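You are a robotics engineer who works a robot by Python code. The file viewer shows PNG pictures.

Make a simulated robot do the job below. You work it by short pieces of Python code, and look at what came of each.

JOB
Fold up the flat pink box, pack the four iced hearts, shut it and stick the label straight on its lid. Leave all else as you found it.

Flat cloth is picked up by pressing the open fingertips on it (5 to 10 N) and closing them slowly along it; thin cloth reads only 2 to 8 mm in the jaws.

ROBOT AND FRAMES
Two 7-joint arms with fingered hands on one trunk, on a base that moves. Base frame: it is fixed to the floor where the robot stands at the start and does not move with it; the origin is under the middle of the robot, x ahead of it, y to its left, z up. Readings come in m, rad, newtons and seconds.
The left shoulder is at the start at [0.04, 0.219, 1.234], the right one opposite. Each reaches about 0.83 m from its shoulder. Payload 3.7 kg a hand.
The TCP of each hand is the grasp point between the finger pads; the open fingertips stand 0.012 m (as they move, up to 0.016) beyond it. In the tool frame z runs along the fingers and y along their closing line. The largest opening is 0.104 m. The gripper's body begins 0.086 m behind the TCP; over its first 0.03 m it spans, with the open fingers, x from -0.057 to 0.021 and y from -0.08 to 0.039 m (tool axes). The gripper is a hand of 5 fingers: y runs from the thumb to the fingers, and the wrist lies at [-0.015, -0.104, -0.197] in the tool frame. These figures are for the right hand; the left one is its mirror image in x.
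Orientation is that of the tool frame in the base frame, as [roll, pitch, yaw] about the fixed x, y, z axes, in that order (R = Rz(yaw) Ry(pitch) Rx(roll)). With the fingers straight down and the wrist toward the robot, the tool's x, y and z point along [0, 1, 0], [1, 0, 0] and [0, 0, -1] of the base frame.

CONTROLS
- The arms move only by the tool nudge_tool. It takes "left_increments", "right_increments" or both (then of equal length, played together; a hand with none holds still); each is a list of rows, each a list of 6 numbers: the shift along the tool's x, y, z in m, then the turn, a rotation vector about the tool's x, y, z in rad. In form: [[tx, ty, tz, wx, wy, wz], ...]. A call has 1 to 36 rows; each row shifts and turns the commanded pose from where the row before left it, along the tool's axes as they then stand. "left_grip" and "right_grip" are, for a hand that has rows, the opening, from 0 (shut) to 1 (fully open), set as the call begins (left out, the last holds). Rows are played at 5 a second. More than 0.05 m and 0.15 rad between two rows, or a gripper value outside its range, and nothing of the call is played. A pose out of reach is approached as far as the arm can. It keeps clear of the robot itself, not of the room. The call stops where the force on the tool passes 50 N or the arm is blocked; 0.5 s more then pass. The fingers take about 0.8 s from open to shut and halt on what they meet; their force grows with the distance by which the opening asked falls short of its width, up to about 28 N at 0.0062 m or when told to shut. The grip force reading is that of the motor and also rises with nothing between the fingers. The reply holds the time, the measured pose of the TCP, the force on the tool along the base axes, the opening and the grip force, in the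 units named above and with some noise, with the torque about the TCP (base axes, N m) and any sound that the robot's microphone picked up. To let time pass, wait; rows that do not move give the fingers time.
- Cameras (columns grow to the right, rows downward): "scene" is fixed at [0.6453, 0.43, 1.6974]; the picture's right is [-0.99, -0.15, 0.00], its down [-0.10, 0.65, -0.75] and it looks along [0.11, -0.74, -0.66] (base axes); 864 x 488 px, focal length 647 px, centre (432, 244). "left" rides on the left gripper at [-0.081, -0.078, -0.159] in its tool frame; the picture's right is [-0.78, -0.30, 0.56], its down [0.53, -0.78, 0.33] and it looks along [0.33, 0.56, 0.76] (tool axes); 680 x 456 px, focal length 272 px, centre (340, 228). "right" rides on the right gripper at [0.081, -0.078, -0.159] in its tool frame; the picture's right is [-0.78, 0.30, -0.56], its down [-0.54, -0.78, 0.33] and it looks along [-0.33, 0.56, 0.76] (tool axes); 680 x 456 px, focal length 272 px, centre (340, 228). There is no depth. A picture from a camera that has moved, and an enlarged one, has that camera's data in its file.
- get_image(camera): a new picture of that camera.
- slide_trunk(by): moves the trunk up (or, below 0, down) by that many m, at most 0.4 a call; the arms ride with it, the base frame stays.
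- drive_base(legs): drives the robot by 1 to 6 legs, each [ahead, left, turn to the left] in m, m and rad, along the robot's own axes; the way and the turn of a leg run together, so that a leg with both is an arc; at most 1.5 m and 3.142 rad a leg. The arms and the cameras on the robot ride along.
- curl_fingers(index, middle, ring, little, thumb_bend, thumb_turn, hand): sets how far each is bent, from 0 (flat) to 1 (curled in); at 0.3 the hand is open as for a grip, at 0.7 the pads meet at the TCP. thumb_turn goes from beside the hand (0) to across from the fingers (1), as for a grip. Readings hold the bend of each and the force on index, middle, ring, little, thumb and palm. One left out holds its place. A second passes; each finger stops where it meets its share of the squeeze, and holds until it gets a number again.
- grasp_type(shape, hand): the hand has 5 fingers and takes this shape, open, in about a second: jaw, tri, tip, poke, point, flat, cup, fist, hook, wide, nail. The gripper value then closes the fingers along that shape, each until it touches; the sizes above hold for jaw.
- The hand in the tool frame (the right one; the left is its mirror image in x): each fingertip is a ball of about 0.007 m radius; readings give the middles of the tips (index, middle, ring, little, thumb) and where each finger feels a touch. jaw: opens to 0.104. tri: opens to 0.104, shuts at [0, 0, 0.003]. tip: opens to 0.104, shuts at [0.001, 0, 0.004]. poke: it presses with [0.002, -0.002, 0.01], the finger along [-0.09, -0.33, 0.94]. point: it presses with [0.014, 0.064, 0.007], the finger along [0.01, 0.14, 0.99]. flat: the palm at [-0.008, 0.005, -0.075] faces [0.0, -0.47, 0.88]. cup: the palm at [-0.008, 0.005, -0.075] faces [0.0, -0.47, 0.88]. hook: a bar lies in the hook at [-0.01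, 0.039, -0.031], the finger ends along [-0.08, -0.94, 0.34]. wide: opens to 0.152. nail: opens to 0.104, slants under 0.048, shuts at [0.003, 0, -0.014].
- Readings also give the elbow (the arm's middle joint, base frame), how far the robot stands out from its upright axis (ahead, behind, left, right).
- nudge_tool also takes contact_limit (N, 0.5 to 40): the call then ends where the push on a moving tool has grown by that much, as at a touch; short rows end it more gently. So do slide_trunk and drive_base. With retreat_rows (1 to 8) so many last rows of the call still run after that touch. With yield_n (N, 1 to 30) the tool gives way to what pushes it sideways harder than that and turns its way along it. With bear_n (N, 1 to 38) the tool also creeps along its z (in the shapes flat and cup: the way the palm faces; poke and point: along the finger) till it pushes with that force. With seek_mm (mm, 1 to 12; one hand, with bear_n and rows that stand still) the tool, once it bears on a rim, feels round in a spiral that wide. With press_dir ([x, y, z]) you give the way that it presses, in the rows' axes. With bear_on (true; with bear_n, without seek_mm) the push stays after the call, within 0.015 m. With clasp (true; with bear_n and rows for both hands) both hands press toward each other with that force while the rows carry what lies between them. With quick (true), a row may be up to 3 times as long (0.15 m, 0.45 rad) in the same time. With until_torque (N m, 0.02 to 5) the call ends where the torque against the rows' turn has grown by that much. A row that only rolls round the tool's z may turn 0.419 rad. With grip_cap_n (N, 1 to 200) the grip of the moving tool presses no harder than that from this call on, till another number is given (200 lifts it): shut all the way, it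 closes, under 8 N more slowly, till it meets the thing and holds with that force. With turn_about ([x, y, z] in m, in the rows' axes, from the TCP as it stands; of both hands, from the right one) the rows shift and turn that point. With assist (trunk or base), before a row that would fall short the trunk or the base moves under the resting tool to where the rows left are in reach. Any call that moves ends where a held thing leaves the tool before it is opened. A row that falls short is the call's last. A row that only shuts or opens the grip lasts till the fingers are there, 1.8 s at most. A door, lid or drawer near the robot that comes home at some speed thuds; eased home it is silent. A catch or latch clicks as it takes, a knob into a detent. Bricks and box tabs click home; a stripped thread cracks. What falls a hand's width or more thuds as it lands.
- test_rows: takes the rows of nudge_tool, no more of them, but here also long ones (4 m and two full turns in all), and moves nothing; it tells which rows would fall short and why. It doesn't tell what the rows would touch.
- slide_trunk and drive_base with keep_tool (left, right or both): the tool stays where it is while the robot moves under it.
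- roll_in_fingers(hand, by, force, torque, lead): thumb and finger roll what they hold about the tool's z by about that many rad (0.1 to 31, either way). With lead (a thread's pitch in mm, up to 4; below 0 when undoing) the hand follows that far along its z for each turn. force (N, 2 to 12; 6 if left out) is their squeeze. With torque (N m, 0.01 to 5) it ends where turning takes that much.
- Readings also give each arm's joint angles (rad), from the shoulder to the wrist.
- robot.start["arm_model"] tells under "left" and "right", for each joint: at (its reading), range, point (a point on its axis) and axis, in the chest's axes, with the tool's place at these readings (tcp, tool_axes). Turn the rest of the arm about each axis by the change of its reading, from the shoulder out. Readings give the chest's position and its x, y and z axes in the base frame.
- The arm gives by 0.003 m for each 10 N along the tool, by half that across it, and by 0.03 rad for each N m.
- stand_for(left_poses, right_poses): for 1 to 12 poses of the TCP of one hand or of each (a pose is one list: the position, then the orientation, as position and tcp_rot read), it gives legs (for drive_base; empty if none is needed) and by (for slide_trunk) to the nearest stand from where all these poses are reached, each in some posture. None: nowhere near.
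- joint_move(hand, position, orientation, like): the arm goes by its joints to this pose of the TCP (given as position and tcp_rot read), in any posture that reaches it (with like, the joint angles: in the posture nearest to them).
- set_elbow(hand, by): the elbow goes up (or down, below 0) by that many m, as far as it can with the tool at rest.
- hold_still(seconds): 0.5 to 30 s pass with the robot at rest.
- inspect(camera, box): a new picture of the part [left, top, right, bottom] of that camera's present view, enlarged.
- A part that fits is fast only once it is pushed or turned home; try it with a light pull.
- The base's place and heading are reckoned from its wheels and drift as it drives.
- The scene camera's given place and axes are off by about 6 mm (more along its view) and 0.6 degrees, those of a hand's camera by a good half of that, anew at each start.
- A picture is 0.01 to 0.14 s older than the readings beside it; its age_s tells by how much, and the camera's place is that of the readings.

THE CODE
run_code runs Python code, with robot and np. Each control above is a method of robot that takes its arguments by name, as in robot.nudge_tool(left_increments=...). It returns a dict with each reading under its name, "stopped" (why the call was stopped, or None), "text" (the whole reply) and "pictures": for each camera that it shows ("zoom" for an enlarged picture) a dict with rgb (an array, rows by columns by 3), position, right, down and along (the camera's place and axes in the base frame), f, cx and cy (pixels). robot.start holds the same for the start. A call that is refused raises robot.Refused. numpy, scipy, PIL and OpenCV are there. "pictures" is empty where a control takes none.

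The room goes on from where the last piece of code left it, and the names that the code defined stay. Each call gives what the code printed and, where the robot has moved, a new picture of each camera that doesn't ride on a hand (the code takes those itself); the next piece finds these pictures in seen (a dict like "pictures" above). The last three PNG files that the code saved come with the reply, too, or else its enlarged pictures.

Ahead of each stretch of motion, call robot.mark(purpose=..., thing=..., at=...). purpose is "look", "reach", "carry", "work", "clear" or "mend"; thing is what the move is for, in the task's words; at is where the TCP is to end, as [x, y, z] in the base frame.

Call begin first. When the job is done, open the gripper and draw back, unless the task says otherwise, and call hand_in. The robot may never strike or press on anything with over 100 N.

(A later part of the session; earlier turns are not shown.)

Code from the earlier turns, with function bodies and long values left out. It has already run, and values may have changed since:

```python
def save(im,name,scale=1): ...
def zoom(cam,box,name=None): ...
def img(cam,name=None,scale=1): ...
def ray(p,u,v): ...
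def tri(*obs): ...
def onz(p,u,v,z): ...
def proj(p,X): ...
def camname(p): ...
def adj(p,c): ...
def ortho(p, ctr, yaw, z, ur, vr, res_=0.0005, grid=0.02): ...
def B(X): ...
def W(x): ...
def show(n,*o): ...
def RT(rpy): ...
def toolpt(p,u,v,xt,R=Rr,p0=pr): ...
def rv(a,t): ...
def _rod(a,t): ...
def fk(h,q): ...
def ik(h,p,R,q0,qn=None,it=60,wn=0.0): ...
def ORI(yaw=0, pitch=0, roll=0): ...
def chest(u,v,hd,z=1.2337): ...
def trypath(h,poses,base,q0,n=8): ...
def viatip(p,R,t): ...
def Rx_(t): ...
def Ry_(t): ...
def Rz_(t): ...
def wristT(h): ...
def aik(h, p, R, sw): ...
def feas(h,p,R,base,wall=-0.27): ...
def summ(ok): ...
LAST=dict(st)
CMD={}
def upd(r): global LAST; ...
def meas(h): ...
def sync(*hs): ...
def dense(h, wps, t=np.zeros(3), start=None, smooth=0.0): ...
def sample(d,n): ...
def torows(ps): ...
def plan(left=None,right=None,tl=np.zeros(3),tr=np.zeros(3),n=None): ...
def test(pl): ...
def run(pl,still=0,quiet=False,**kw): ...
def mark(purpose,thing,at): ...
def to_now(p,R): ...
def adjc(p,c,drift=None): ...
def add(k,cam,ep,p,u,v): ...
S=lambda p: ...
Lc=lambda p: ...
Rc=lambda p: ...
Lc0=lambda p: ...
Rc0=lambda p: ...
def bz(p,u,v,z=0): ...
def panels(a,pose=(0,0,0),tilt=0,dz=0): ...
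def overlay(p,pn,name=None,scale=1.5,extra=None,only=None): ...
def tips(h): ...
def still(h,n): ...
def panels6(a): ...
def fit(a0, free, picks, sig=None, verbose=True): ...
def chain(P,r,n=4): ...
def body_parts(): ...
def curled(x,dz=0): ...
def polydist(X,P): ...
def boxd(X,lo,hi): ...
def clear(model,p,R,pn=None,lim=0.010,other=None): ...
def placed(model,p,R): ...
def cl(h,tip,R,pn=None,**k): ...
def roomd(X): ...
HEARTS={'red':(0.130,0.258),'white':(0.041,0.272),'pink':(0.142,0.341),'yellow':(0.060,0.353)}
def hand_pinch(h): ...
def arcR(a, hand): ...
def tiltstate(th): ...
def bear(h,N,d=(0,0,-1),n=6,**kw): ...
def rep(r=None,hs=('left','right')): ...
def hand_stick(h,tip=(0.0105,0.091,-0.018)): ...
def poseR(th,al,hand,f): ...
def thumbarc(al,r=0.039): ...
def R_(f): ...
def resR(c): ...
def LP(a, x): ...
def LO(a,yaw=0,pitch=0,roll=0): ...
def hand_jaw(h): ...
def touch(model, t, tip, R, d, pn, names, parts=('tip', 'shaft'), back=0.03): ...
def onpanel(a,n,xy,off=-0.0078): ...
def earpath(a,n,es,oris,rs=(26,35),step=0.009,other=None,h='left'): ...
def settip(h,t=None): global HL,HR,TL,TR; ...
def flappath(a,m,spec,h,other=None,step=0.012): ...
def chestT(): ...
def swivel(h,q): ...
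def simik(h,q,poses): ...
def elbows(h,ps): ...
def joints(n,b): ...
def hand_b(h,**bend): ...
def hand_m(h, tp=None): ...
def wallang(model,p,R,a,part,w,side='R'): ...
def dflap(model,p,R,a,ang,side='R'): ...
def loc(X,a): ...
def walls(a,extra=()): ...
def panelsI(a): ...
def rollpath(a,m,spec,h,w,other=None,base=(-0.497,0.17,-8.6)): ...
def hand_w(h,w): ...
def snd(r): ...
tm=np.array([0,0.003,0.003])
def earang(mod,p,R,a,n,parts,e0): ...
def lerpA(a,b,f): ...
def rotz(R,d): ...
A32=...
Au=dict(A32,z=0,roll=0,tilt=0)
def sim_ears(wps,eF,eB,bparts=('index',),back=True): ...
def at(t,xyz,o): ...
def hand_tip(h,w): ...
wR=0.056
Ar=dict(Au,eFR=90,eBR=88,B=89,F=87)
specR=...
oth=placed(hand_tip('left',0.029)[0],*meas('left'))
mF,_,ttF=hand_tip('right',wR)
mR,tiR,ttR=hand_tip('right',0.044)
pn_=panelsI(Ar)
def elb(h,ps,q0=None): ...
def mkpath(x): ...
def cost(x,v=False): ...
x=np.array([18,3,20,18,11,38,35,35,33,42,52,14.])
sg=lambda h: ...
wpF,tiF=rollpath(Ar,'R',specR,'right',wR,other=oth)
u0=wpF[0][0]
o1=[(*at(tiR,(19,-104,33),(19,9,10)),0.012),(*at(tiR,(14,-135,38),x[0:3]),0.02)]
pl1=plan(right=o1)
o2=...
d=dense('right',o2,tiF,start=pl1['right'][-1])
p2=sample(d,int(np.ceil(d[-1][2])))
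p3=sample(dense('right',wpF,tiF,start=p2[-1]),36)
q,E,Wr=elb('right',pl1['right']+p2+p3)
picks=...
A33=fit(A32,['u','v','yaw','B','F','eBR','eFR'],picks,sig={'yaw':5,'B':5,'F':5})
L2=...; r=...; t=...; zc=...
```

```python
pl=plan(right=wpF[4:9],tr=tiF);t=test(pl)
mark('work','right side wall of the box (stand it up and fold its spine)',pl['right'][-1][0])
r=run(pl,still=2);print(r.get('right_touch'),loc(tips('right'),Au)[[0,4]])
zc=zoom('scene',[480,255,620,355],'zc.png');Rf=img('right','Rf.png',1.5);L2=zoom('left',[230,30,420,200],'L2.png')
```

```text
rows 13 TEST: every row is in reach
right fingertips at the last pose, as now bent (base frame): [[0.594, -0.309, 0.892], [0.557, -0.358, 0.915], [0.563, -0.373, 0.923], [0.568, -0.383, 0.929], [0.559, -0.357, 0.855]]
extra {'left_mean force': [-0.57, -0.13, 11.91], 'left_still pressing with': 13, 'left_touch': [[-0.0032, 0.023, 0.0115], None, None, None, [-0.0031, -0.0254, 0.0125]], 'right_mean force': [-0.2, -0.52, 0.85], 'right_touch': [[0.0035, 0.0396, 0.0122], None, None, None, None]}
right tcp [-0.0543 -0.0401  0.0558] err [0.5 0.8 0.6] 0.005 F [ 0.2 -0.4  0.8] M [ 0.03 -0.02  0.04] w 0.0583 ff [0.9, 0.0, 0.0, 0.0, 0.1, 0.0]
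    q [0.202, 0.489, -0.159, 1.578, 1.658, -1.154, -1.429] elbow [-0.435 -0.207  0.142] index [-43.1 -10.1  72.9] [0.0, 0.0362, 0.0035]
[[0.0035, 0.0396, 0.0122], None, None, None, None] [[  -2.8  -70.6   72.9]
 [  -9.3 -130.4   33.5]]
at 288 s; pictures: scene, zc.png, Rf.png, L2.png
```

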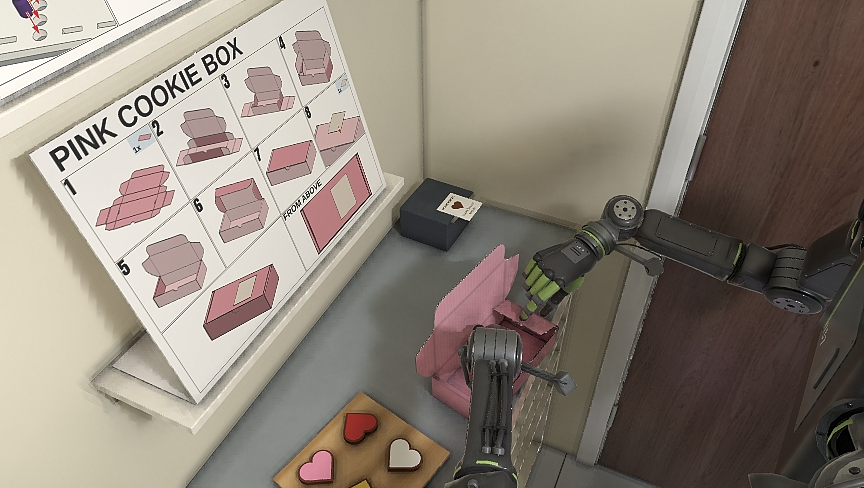

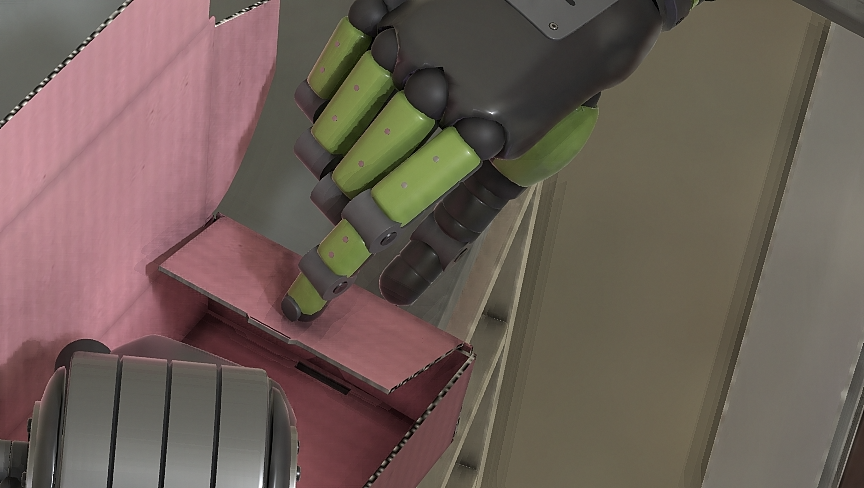

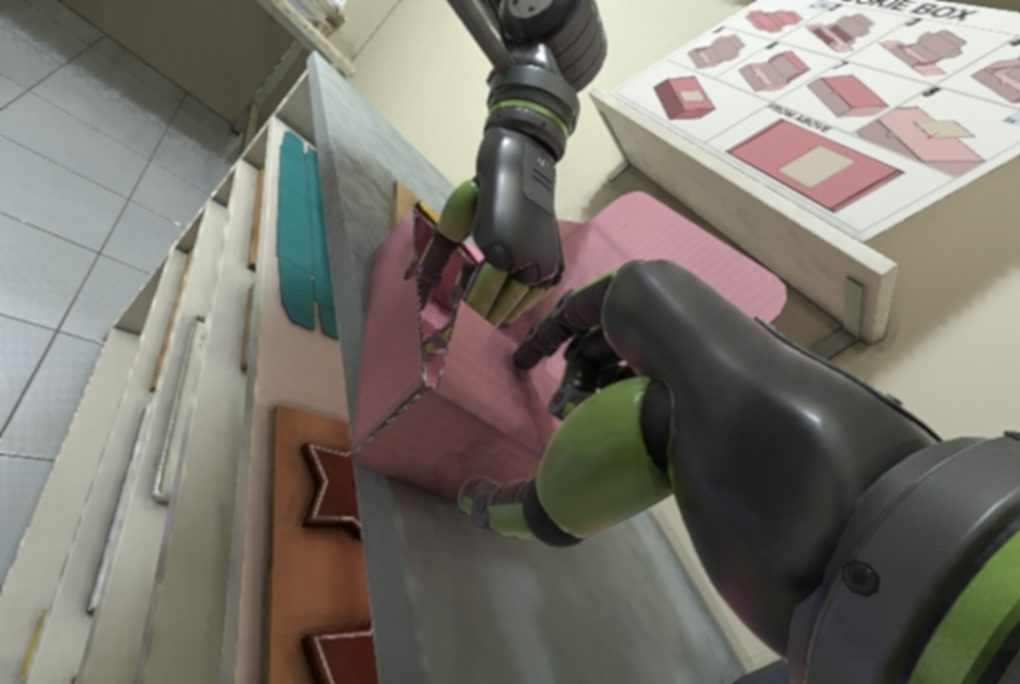

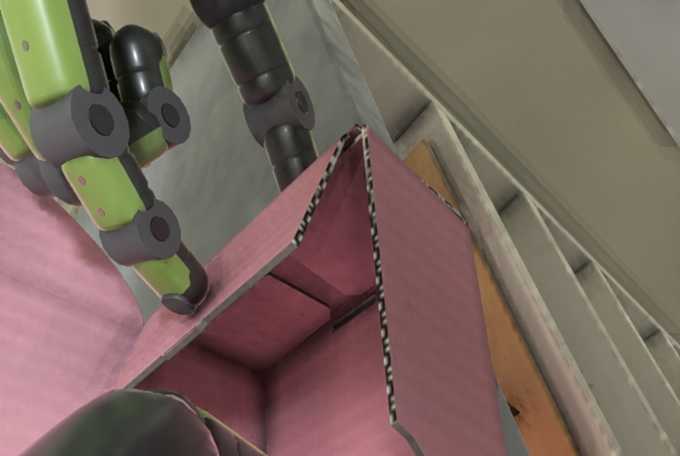

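```python
pl=plan(right=wpF[9:],tr=tiF);t=test(pl)
mark('work','right inner wall of the box (roll it down into the box)',pl['right'][-1][0])
r=run(pl,still=1,contact_limit=6);print(r.get('right_touch'),loc(tips('right'),Au)[[0,4]],loc(meas('right')[0],Au))
zc=zoom('scene',[480,255,620,355],'zc.png');Rf=zoom('right',[200,160,400,360],'Rf.png');L2=zoom('left',[230,30,420,200],'L2.png')
```

```text
rows 9 TEST: every row is in reach
right fingertips at the last pose, as now bent (base frame): [[0.594, -0.309, 0.857], [0.57, -0.348, 0.904], [0.58, -0.358, 0.915], [0.588, -0.365, 0.923], [0.557, -0.37, 0.85]]
extra {'left_still pressing with': 13, 'left_touch': [[-0.0027, 0.0219, 0.0126], None, None, None, [-0.0037, -0.0258, 0.0115]], 'right_touch': [[0.0011, 0.0326, 0.0077], None, None, None, None]}
right tcp [-0.053  -0.0458  0.0352] err [ 0.4  0.5 -0.1] 0.006 F [0.2 0.8 1.4] M [ 0.03 -0.02 -0.04] w 0.0571 ff [1.5, 0.1, 0.1, 0.1, 0.0, 0.0]
    q [0.421, 0.557, -0.44, 1.656, 1.243, -1.276, -1.112] elbow [-0.384 -0.229  0.17 ] index [-43.3 -10.8  35.4] [-0.0002, 0.0361, 0.0036]
[[0.0011, 0.0326, 0.0077], None, None, None, None] [[  -2.9  -71.3   35.4]
 [  -4.4 -142.8   28.5]] [  -4.4 -107.6   35.2]
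at 290 s; pictures: scene, zc.png, Rf.png, L2.png
```

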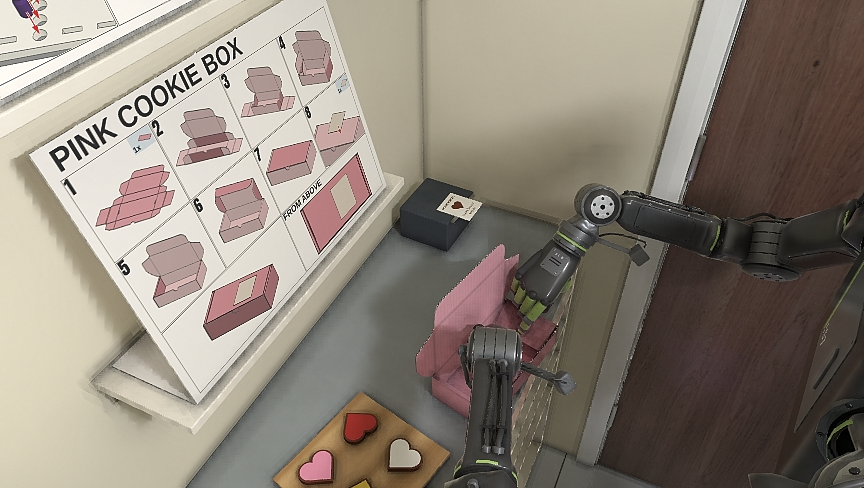

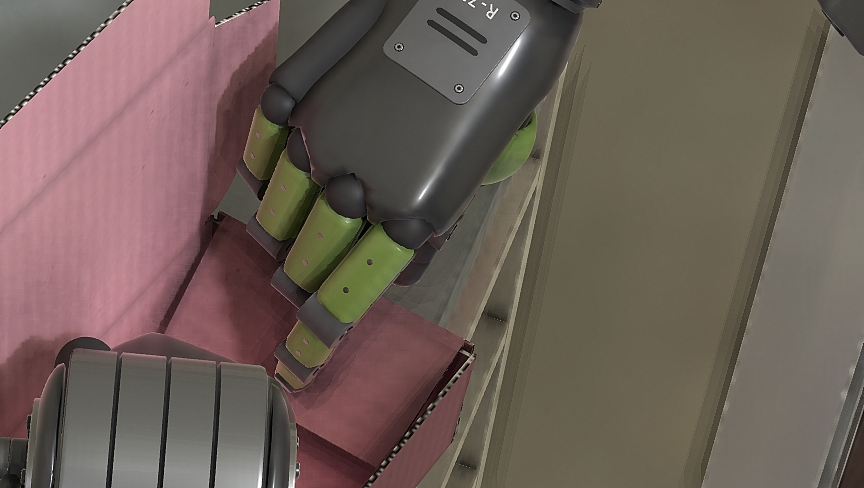

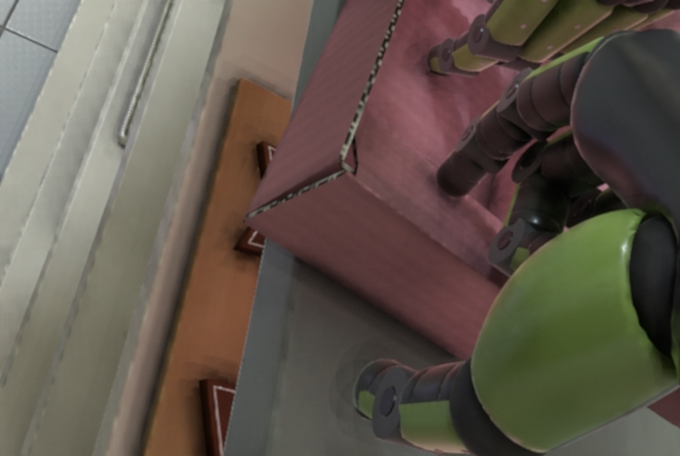

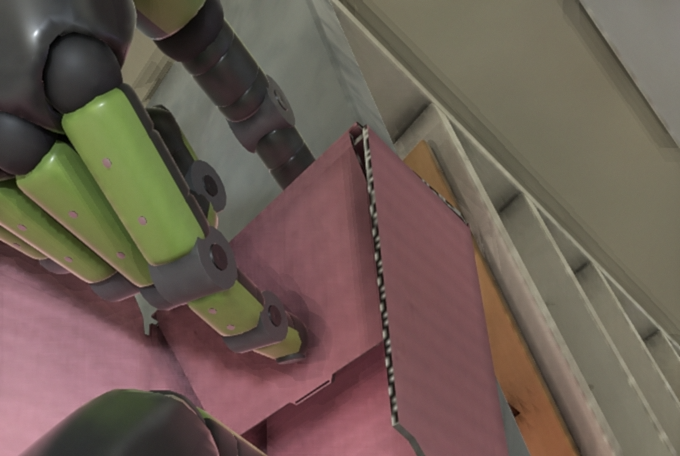

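```python
pl=plan(right=[(LP(Au,(-4,-105.5,32.5)),LO(Au,89,2,-10),0.002),(LP(Au,(-4,-105,31)),LO(Au,89,0,-10),0.002)],n=2)
mark('work','right inner wall of the box (press it out against the ears)',pl['right'][-1][0])
r=run(pl,still=4,right_grip=0.0,grip_cap_n=18)
print(snd(r),LAST['right_fingertips'][0],LAST['right_fingertips'][4])
L2=zoom('left',[270,60,400,200],'L1.png')
if not r.get('stopped') and LAST['right_gripper_width']>0.0125:
    cur=CMD['right'][0]+CMD['right'][1]@tm
    r=run(plan(right=[(cur+[0,0,0.0005],LO(Au,89,13,-10),0.012)],tr=tm),still=2);print(snd(r),LAST['right_fingertips'][0],LAST['right_fingertips'][4])
L2=zoom('left',[270,60,400,200],'L2.png');Rf=zoom('right',[250,190,350,290],'Rf.png')
```

```text
extra {'left_mean force': [-0.88, 0.28, 13.02], 'left_still pressing with': 13, 'left_touch': [[-0.0024, 0.0234, 0.012], None, None, None, [-0.0037, -0.0252, 0.0124]], 'right_mean force': [0.18, 0.05, 0.96], 'right_touch': [[-0.0003, 0.0342, 0.0095], None, None, None, [0.0002, -0.0032, 0.0026]]}
right tcp [-0.0521 -0.0437  0.0317] err [-0.1 -0.4  0.7] 0.007 F [-0.3 -0.4  0.5] M [-0.01 -0.03  0.  ] w 0.0333 ff [1.2, 0.0, 0.0, 0.0, 2.3, 0.1]
    q [0.461, 0.543, -0.503, 1.67, 1.14, -1.312, -1.035] elbow [-0.375 -0.226  0.171] index [-42.1  -7.4  27.6] [0.0001, 0.0376, 0.0042]
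[] [0.0001, 0.0376, 0.0042] [0.0003, -0.0088, 0.0023]
extra {'left_mean force': [1.16, 4.31, 12.74], 'left_still pressing with': 13, 'left_touch': [[-0.0029, 0.0243, 0.0129], None, None, None, [-0.0032, -0.0267, 0.0121]], 'right_mean force': [-3.56, -6.2, -0.04], 'right_touch': [[0.0003, 0.019, 0.0049], None, None, None, [0.0015, 0.005, 0.0042]]}
right tcp [-0.0527 -0.047   0.0285] err [-0.7 -3.1 -2.3] 0.008 F [-1.7 -6.7 -0.7] M [-0.09  0.02 -0.04] w 0.014 ff [10.4, 0.1, 0.0, 0.0, 18.4, 0.1]
    q [0.386, 0.552, -0.389, 1.581, 1.382, -1.253, -1.272] elbow [-0.391 -0.228  0.165] index [-47.8 -24.8  30.4] [0.0003, 0.0227, 0.003]
[] [0.0003, 0.0227, 0.003] [-0.0002, 0.0007, 0.0032]
at 296 s; pictures: scene, L1.png, L2.png, Rf.png
```

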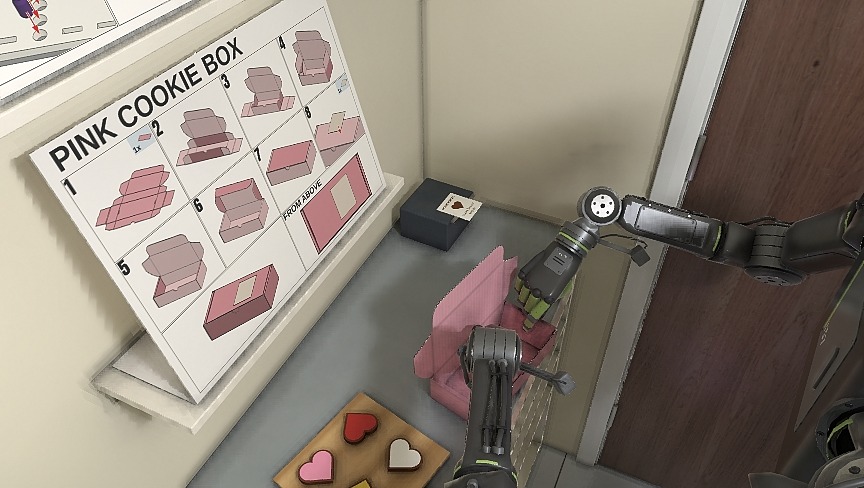

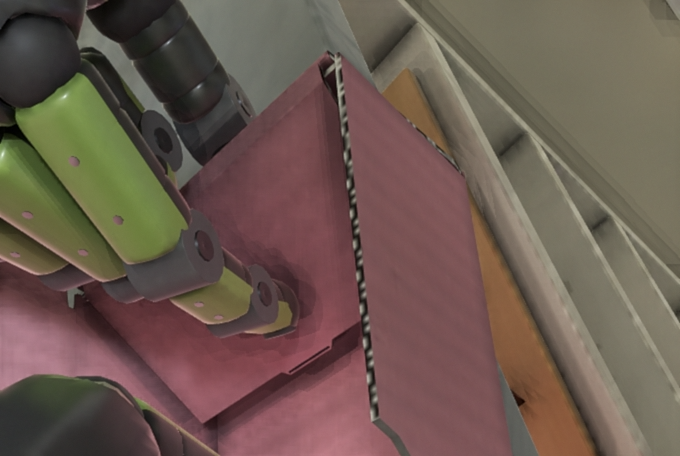

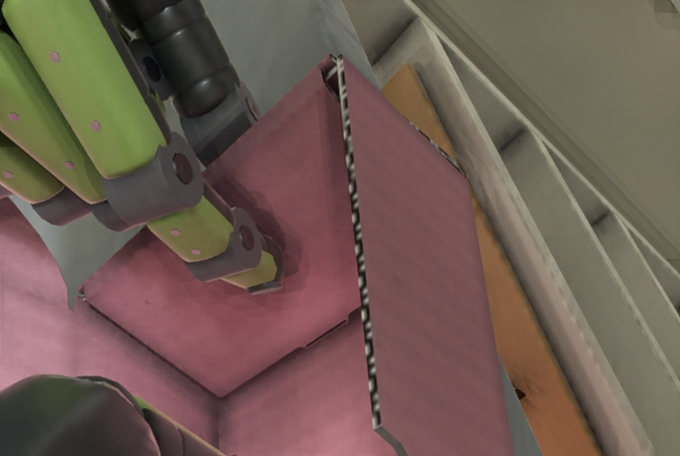

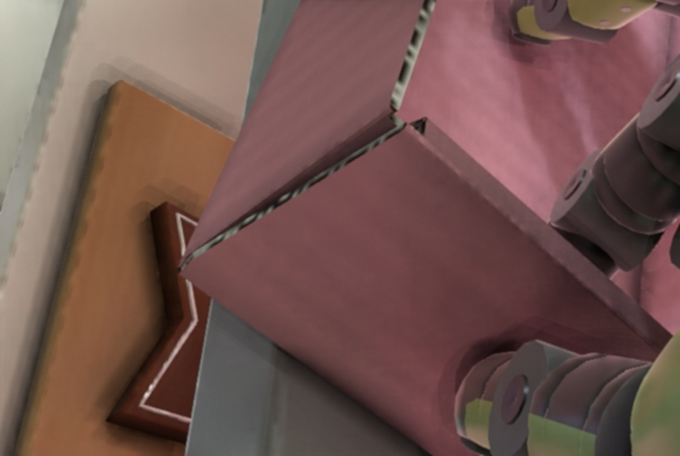

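```python
tm2=np.array([0,0.012,0.003]);cur=CMD['right'][0]+CMD['right'][1]@tm2;ev=Rz_(np.radians(Au['yaw']))@np.array([0,1.,0])
pl=plan(right=[(cur-0.0045*ev+[0,0,-0.0005],LO(Au,89,25,-10),0.012)],tr=tm2);elbows('right',pl['right'])
r=run(pl,still=3);print(snd(r),LAST['right_fingertips'][0],LAST['right_fingertips'][4],loc(tips('right'),Au)[[0,4]])
L2=zoom('left',[270,60,400,200],'L2.png');Rf=zoom('right',[250,190,350,290],'Rf.png')
```

```text
right elbow v min -0.225 max -0.218, wrist v min -0.219; last q [ 0.35  0.52 -0.29  1.42  1.62 -1.28 -1.52] swivel 35
extra {'left_mean force': [-0.54, 0.72, 12.14], 'left_still pressing with': 13, 'left_touch': [[-0.003, 0.0238, 0.012], None, None, None, [-0.003, -0.0234, 0.0117]], 'right_mean force': [-1.78, -3.74, 0.06], 'right_touch': [[0.0003, 0.0164, 0.0], None, None, None, [0.0011, 0.0091, 0.0043]]}
right tcp [-0.0528 -0.0499  0.0259] err [-0.3 -1.6 -1.9] 0.008 F [-1.  -2.4  0. ] M [-0.11  0.04 -0.02] w 0.0093 ff [13.2, 0.1, 0.1, 0.1, 16.3, 0.0]
    q [0.342, 0.518, -0.291, 1.442, 1.606, -1.274, -1.513] elbow [-0.399 -0.218  0.159] index [-49.  -30.1  31.6] [0.0002, 0.0207, 0.0031]
[] [0.0002, 0.0207, 0.0031] [0.0012, 0.0041, 0.0016] [[  -4.1  -91.4   31.6]
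 [  -4.5 -107.1   25.9]]
at 297 s; pictures: scene, L2.png, Rf.png
```

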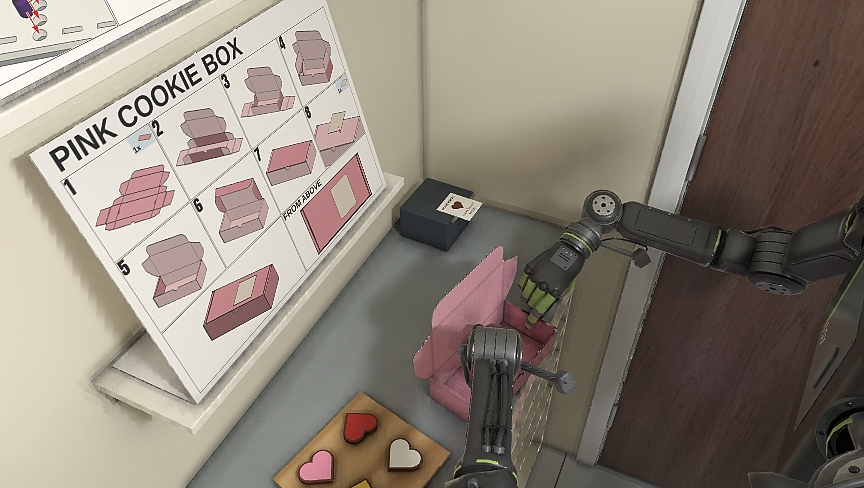

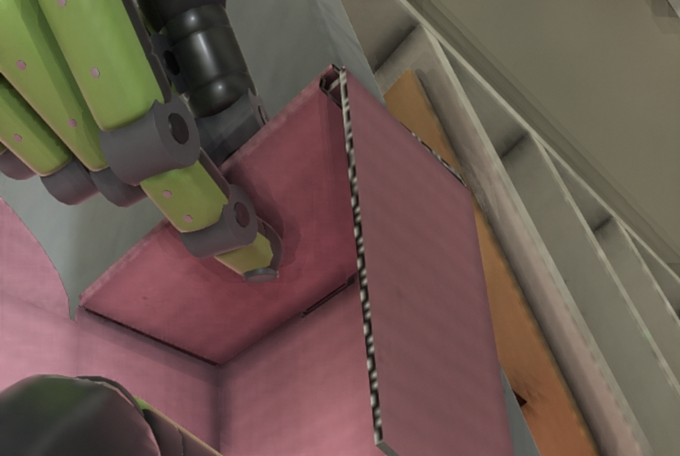

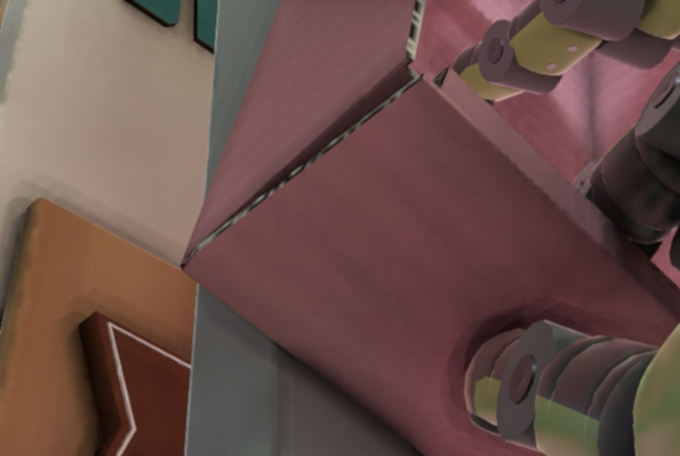

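```python
tm2=np.array([0,0.0125,0.003]);p,R=meas('right');cur=p+R@tm2
pl=plan(right=[(cur+[0,0,-0.0015],LO(Au,89,6,-10),0.012),(cur+[0,0,-0.0055],LO(Au,89,-10,-10),0.012)],tr=tm2);elbows('right',pl['right'])
mC,_,_=hand_tip('right',0.006);print(clear({k:mC[k] for k in ('palm','little','ring','wrist','cam')},*pl['right'][-1],panels6(dict(Ar,iR=180,oR=90)),0.015,other=oth));t=test(pl)
mark('work','right tab of the box (press it down into its slot)',pl['right'][-1][0])
r=run(pl,still=3);print(snd(r),LAST['right_fingertips'][0],LAST['right_fingertips'][4],loc(tips('right'),Au)[[0,4]])
L2=zoom('left',[270,60,400,200],'L2.png');Rf=zoom('right',[250,190,350,290],'Rf.png')
```

```text
right elbow v min -0.232 max -0.218, wrist v min -0.219; last q [ 0.54  0.53 -0.61  1.68  0.99 -1.39 -0.9 ] swivel 45
ring-iR:9 ring-oR:10 little-lid:12 little-dR:14 palm-lid:14
rows 9 TEST: every row is in reach
right fingertips at the last pose, as now bent (base frame): [[0.584, -0.325, 0.843], [0.576, -0.334, 0.909], [0.588, -0.342, 0.917], [0.598, -0.348, 0.925], [0.574, -0.339, 0.847]]
extra {'left_mean force': [-0.34, -0.89, 13.68], 'left_still pressing with': 13, 'left_touch': [[-0.0041, 0.0221, 0.0113], None, None, None, [-0.003, -0.0258, 0.0117]], 'right_mean force': [-1.44, -0.04, 8.09], 'right_touch': [[-0.0002, 0.015, 0.0028], None, None, None, [0.0008, 0.0083, 0.0011]], 'heard': 'click'}
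right tcp [-0.0545 -0.0478  0.0301] err [-0.7  1.   2.2] 0.005 F [-2.2 -0.8  6.9] M [ 0.16 -0.04  0.06] w 0.0097 ff [14.6, 0.0, 0.1, 0.1, 15.6, 0.0]
    q [0.541, 0.545, -0.62, 1.696, 1.0, -1.384, -0.888] elbow [-0.356 -0.226  0.182] index [-49.1 -30.3  25. ] [0.0, 0.0189, 0.002]
['heard: click'] [0.0, 0.0189, 0.002] [0.0012, 0.0041, 0.0016] [[  -4.2  -91.6   25. ]
 [  -6.1 -106.1   27.6]]
at 300 s; pictures: scene, L2.png, Rf.png
```

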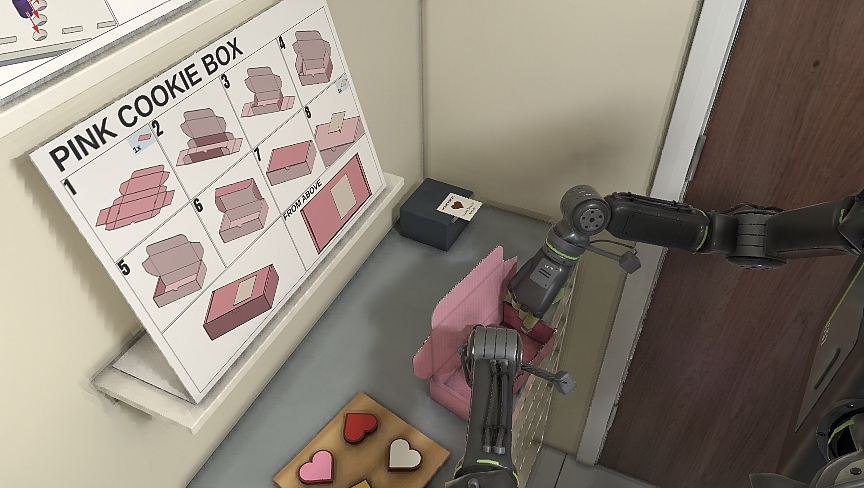

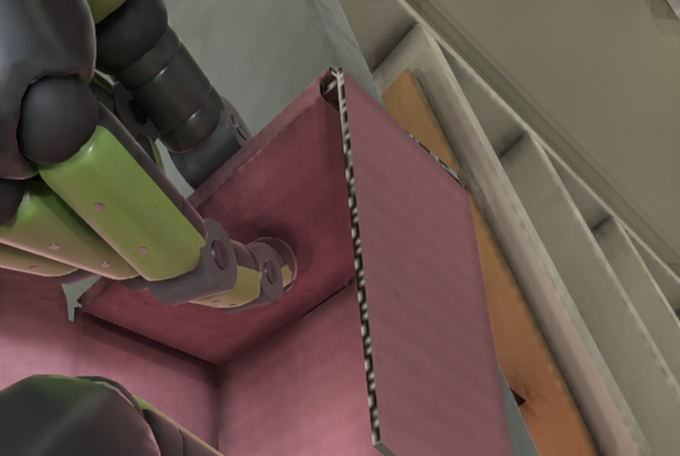

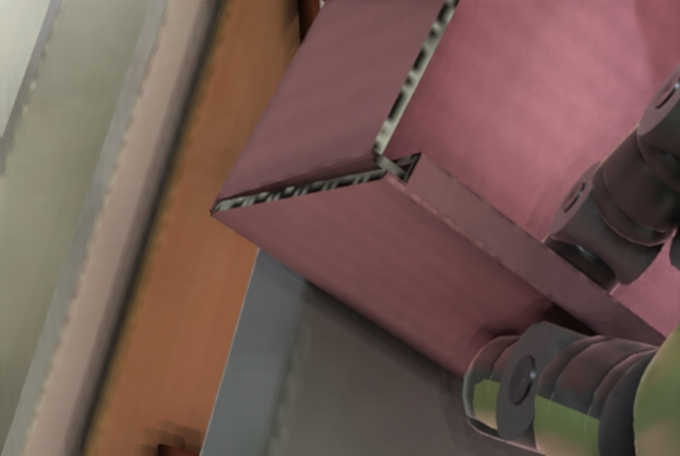

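```python
za=zoom('scene',[400,230,600,430],'za.png');L2=img('left','L2.png',1.5);R2=img('right','R2.png',1.5)
pn=panels6(dict(A33,oR=90,iR=180,v=A33['v']+3))
overlay(S(za),pn,'o1.png',1.0)
```

```text
at 300 s; pictures: L2.png, R2.png, o1.png
```

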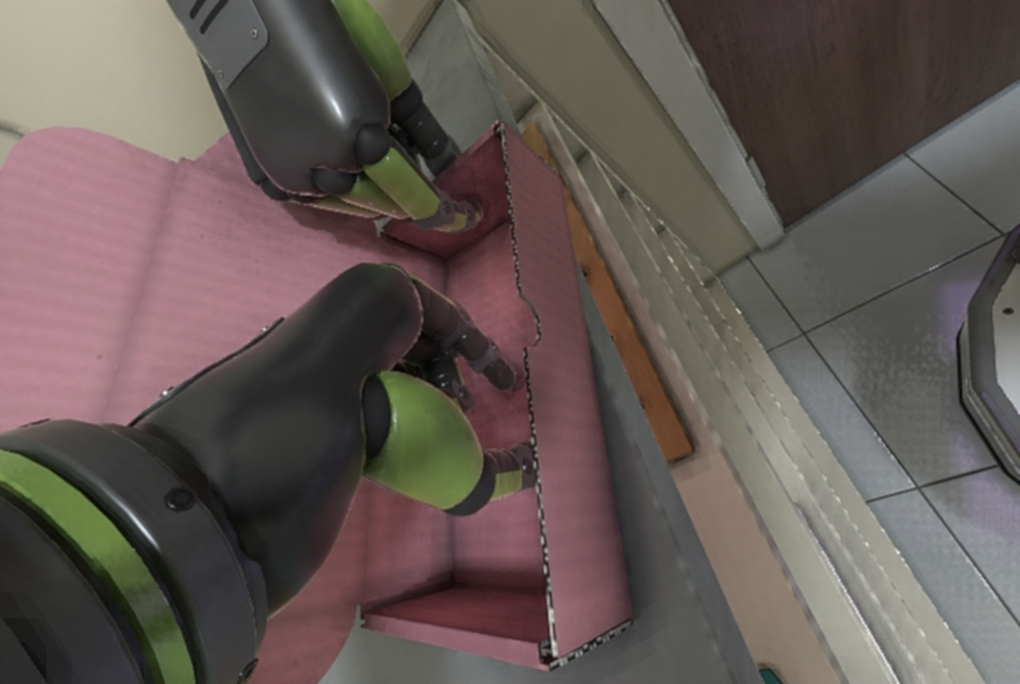

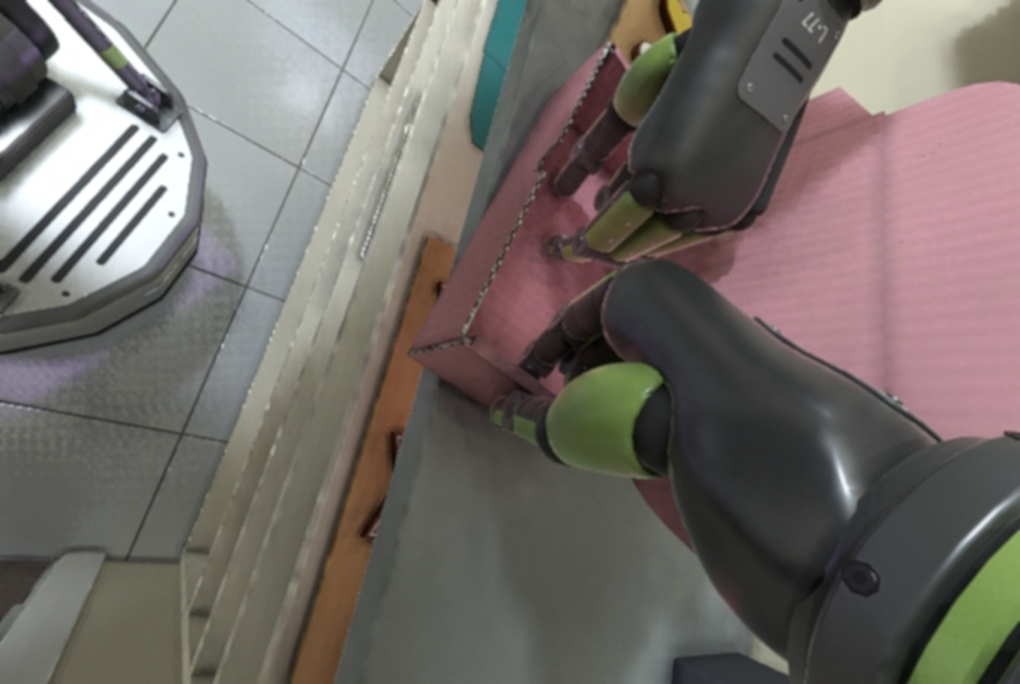

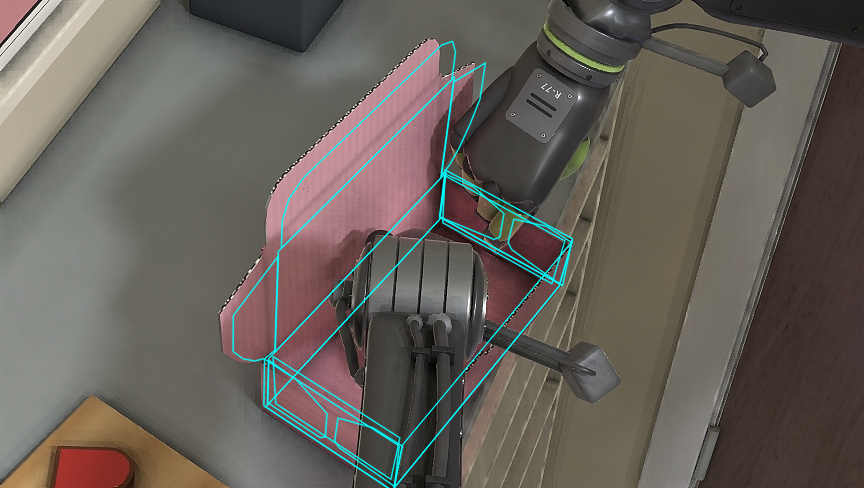

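```python
ps=img('scene');pl_=img('left','l.png',1.5);pr_=img('right','r.png',1.5)
zs=zoom('scene',[250,150,610,420],'zs.png')
```

```text
at 300 s; pictures: l.png, r.png, zs.png
```

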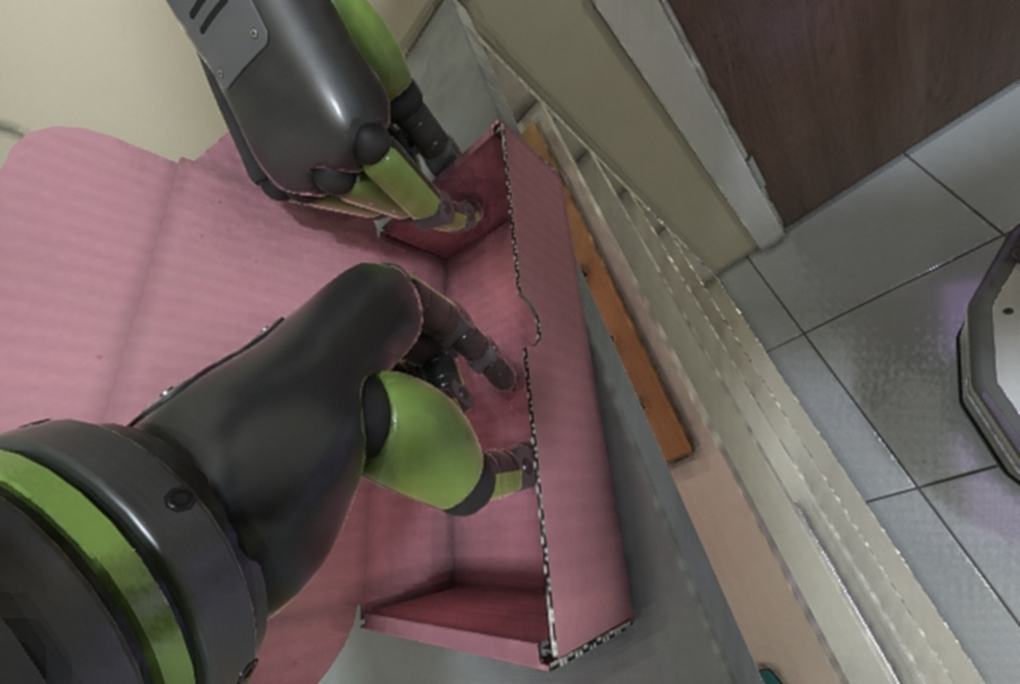

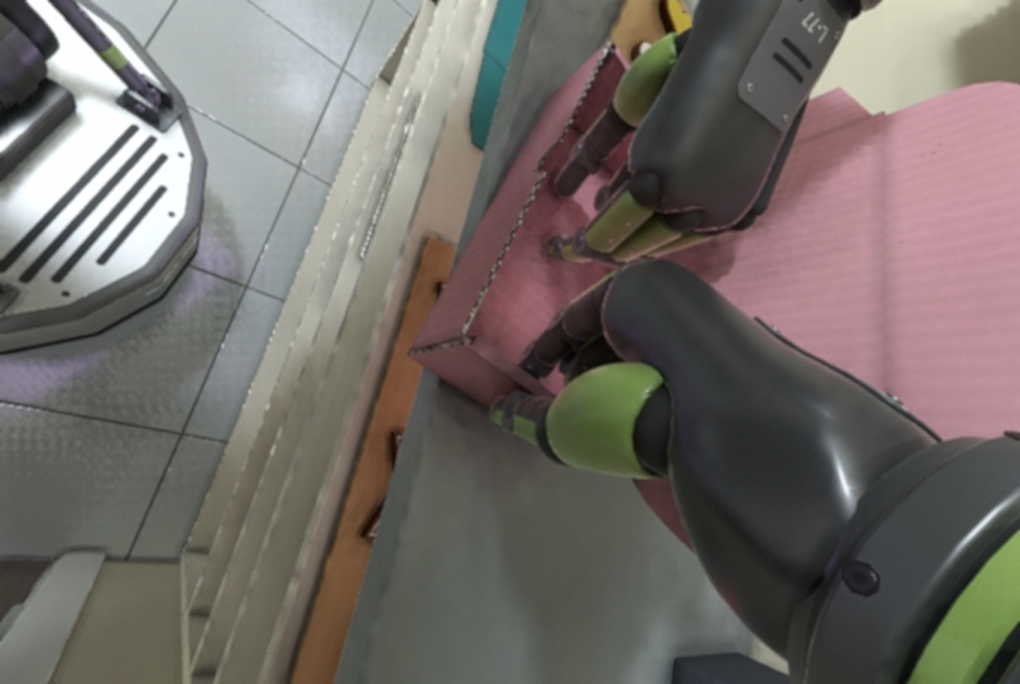

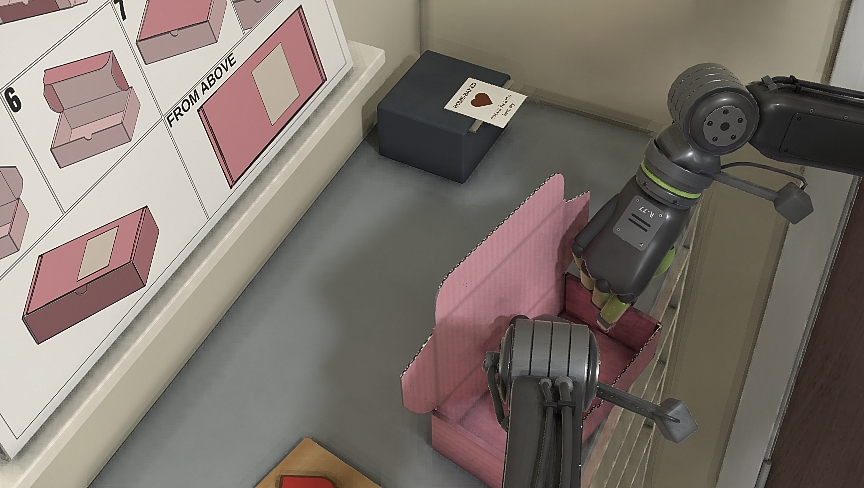

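```python
save(ps['rgb'],'s.png',1.5)
zc=zoom('scene',[170,60,420,340],'zc.png')
print(HEARTS)
```

```text
{'red': (0.13, 0.258), 'white': (0.041, 0.272), 'pink': (0.142, 0.341), 'yellow': (0.06, 0.353)}
at 300 s; pictures: s.png, zc.png
```

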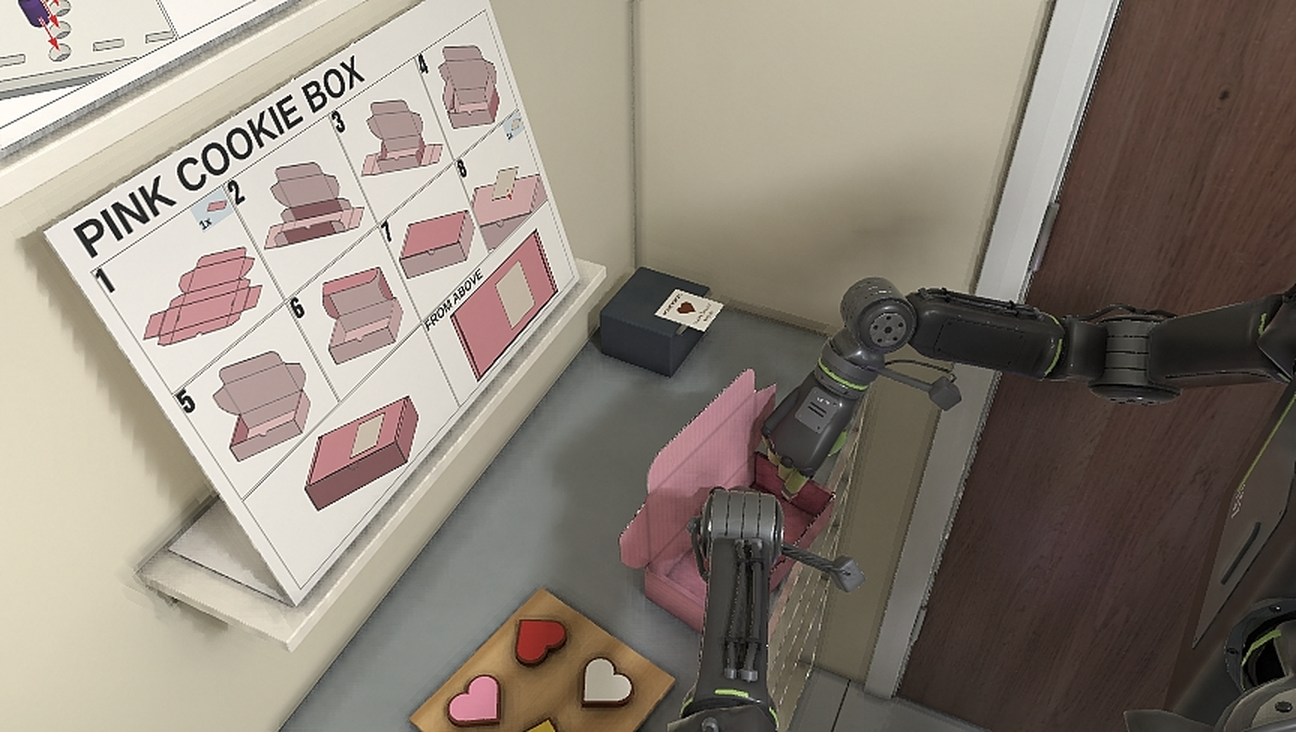

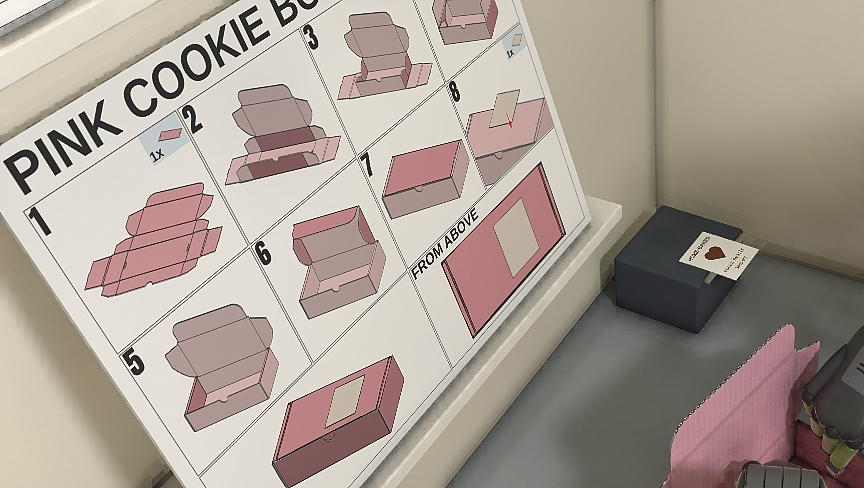

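```python
A34=dict(A33);A34.update(v=61.5,B=86,F=85,lid=2,oR=90,iR=180,eFR=90,eBR=90,z=0,tilt=0,roll=0)
pn=panels6(A34)
for k,v in pn.items():
    if k!='_': print(k,[tuple(loc(x,A34)) for x in v])
overlay(Lc(pl_),pn,'l.png',1.5);overlay(Rc(pr_),pn,'r.png',1.5);overlay(S(zs),pn,'zs.png',1.3)
```

```text
base [(np.float64(-50.5), np.float64(-105.5), np.float64(-0.8)), (np.float64(50.5), np.float64(-105.5), np.float64(-0.8)), (np.float64(50.5), np.float64(105.5), np.float64(-0.8)), (np.float64(-50.5), np.float64(105.5), np.float64(-0.8))]
F [(np.float64(-50.5), np.float64(-103.5), np.float64(-0.8)), (np.float64(-50.5), np.float64(103.5), np.float64(-0.8)), (np.float64(-54.9), np.float64(103.5), np.float64(49.5)), (np.float64(-54.9), np.float64(-103.5), np.float64(49.5))]
eFL [(np.float64(-50.7), np.float64(103.5), np.float64(1.7)), (np.float64(-7.9), np.float64(103.5), np.float64(5.4)), (np.float64(-4.3), np.float64(103.5), np.float64(10.3)), (np.float64(-6.6), np.float64(103.5), np.float64(36.2)), (np.float64(-33.2), np.float64(103.5), np.float64(48.4)), (np.float64(-54.8), np.float64(103.5), np.float64(48.0))]
eFR [(np.float64(-50.7), np.float64(-103.5), np.float64(1.7)), (np.float64(-7.9), np.float64(-103.5), np.float64(5.4)), (np.float64(-4.3), np.float64(-103.5), np.float64(10.3)), (np.float64(-6.6), np.float64(-103.5), np.float64(36.2)), (np.float64(-33.2), np.float64(-103.5), np.float64(48.4)), (np.float64(-54.8), np.float64(-103.5), np.float64(48.0))]
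B [(np.float64(50.5), np.float64(-103.5), np.float64(-0.8)), (np.float64(50.5), np.float64(103.5), np.float64(-0.8)), (np.float64(54.0), np.float64(103.5), np.float64(49.6)), (np.float64(54.0), np.float64(-103.5), np.float64(49.6))]
eBL [(np.float64(50.7), np.float64(103.5), np.float64(1.7)), (np.float64(7.8), np.float64(103.5), np.float64(4.7)), (np.float64(4.1), np.float64(103.5), np.float64(9.5)), (np.float64(5.9), np.float64(103.5), np.float64(35.4)), (np.float64(32.4), np.float64(103.5), np.float64(48.1)), (np.float64(53.9), np.float64(103.5), np.float64(48.1))]
eBR [(np.float64(50.7), np.float64(-103.5), np.float64(1.7)), (np.float64(7.8), np.float64(-103.5), np.float64(4.7)), (np.float64(4.1), np.float64(-103.5), np.float64(9.5)), (np.float64(5.9), np.float64(-103.5), np.float64(35.4)), (np.float64(32.4), np.float64(-103.5), np.float64(48.1)), (np.float64(53.9), np.float64(-103.5), np.float64(48.1))]
lid [(np.float64(54.0), np.float64(-97.0), np.float64(49.6)), (np.float64(54.0), np.float64(97.0), np.float64(49.6)), (np.float64(57.5), np.float64(97.0), np.float64(149.0)), (np.float64(57.5), np.float64(-97.0), np.float64(149.0))]
tuck [(np.float64(57.5), np.float64(-94.0), np.float64(149.0)), (np.float64(57.5), np.float64(94.0), np.float64(149.0)), (np.float64(58.4), np.float64(94.0), np.float64(174.0)), (np.float64(58.9), np.float64(88.0), np.float64(188.0)), (np.float64(59.1), np.float64(74.0), np.float64(194.5)), (np.float64(59.1), np.float64(-74.0), np.float64(194.5)), (np.float64(58.9), np.float64(-88.0), np.float64(188.0)), (np.float64(58.4), np.float64(-94.0), np.float64(174.0))]
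dL [(np.float64(54.1), np.float64(97.0), np.float64(51.6)), (np.float64(54.2), np.float64(108.0), np.float64(54.6)), (np.float64(54.5), np.float64(118.0), np.float64(62.6)), (np.float64(55.0), np.float64(130.0), np.float64(77.6)), (np.float64(55.6), np.float64(140.0), np.float64(95.5)), (np.float64(56.8), np.float64(140.0), np.float64(130.5)), (np.float64(57.3), np.float64(97.0), np.float64(144.5))]
dR [(np.float64(54.1), np.float64(-97.0), np.float64(51.6)), (np.float64(54.2), np.float64(-108.0), np.float64(54.6)), (np.float64(54.5), np.float64(-118.0), np.float64(62.6)), (np.float64(55.0), np.float64(-130.0), np.float64(77.6)), (np.float64(55.6), np.float64(-140.0), np.float64(95.5)), (np.float64(56.8), np.float64(-140.0), np.float64(130.5)), (np.float64(57.3), np.float64(-97.0), np.float64(144.5))]
oL [(np.float64(-52.0), np.float64(105.5), np.float64(-0.8)), (np.float64(52.0), np.float64(105.5), np.float64(-0.8)), (np.float64(52.0), np.float64(105.5), np.float64(49.7)), (np.float64(-52.0), np.float64(105.5), np.float64(49.7))]
iL [(np.float64(-49.0), np.float64(100.5), np.float64(49.7)), (np.float64(49.0), np.float64(100.5), np.float64(49.7)), (np.float64(46.0), np.float64(100.5), np.float64(1.4)), (np.float64(-46.0), np.float64(100.5), np.float64(1.4))]
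oR [(np.float64(-52.0), np.float64(-105.5), np.float64(-0.8)), (np.float64(52.0), np.float64(-105.5), np.float64(-0.8)), (np.float64(52.0), np.float64(-105.5), np.float64(49.7)), (np.float64(-52.0), np.float64(-105.5), np.float64(49.7))]
iR [(np.float64(-49.0), np.float64(-100.5), np.float64(49.7)), (np.float64(49.0), np.float64(-100.5), np.float64(49.7)), (np.float64(46.0), np.float64(-100.5), np.float64(1.4)), (np.float64(-46.0), np.float64(-100.5), np.float64(1.4))]
at 300 s; pictures: l.png, r.png, zs.png
```

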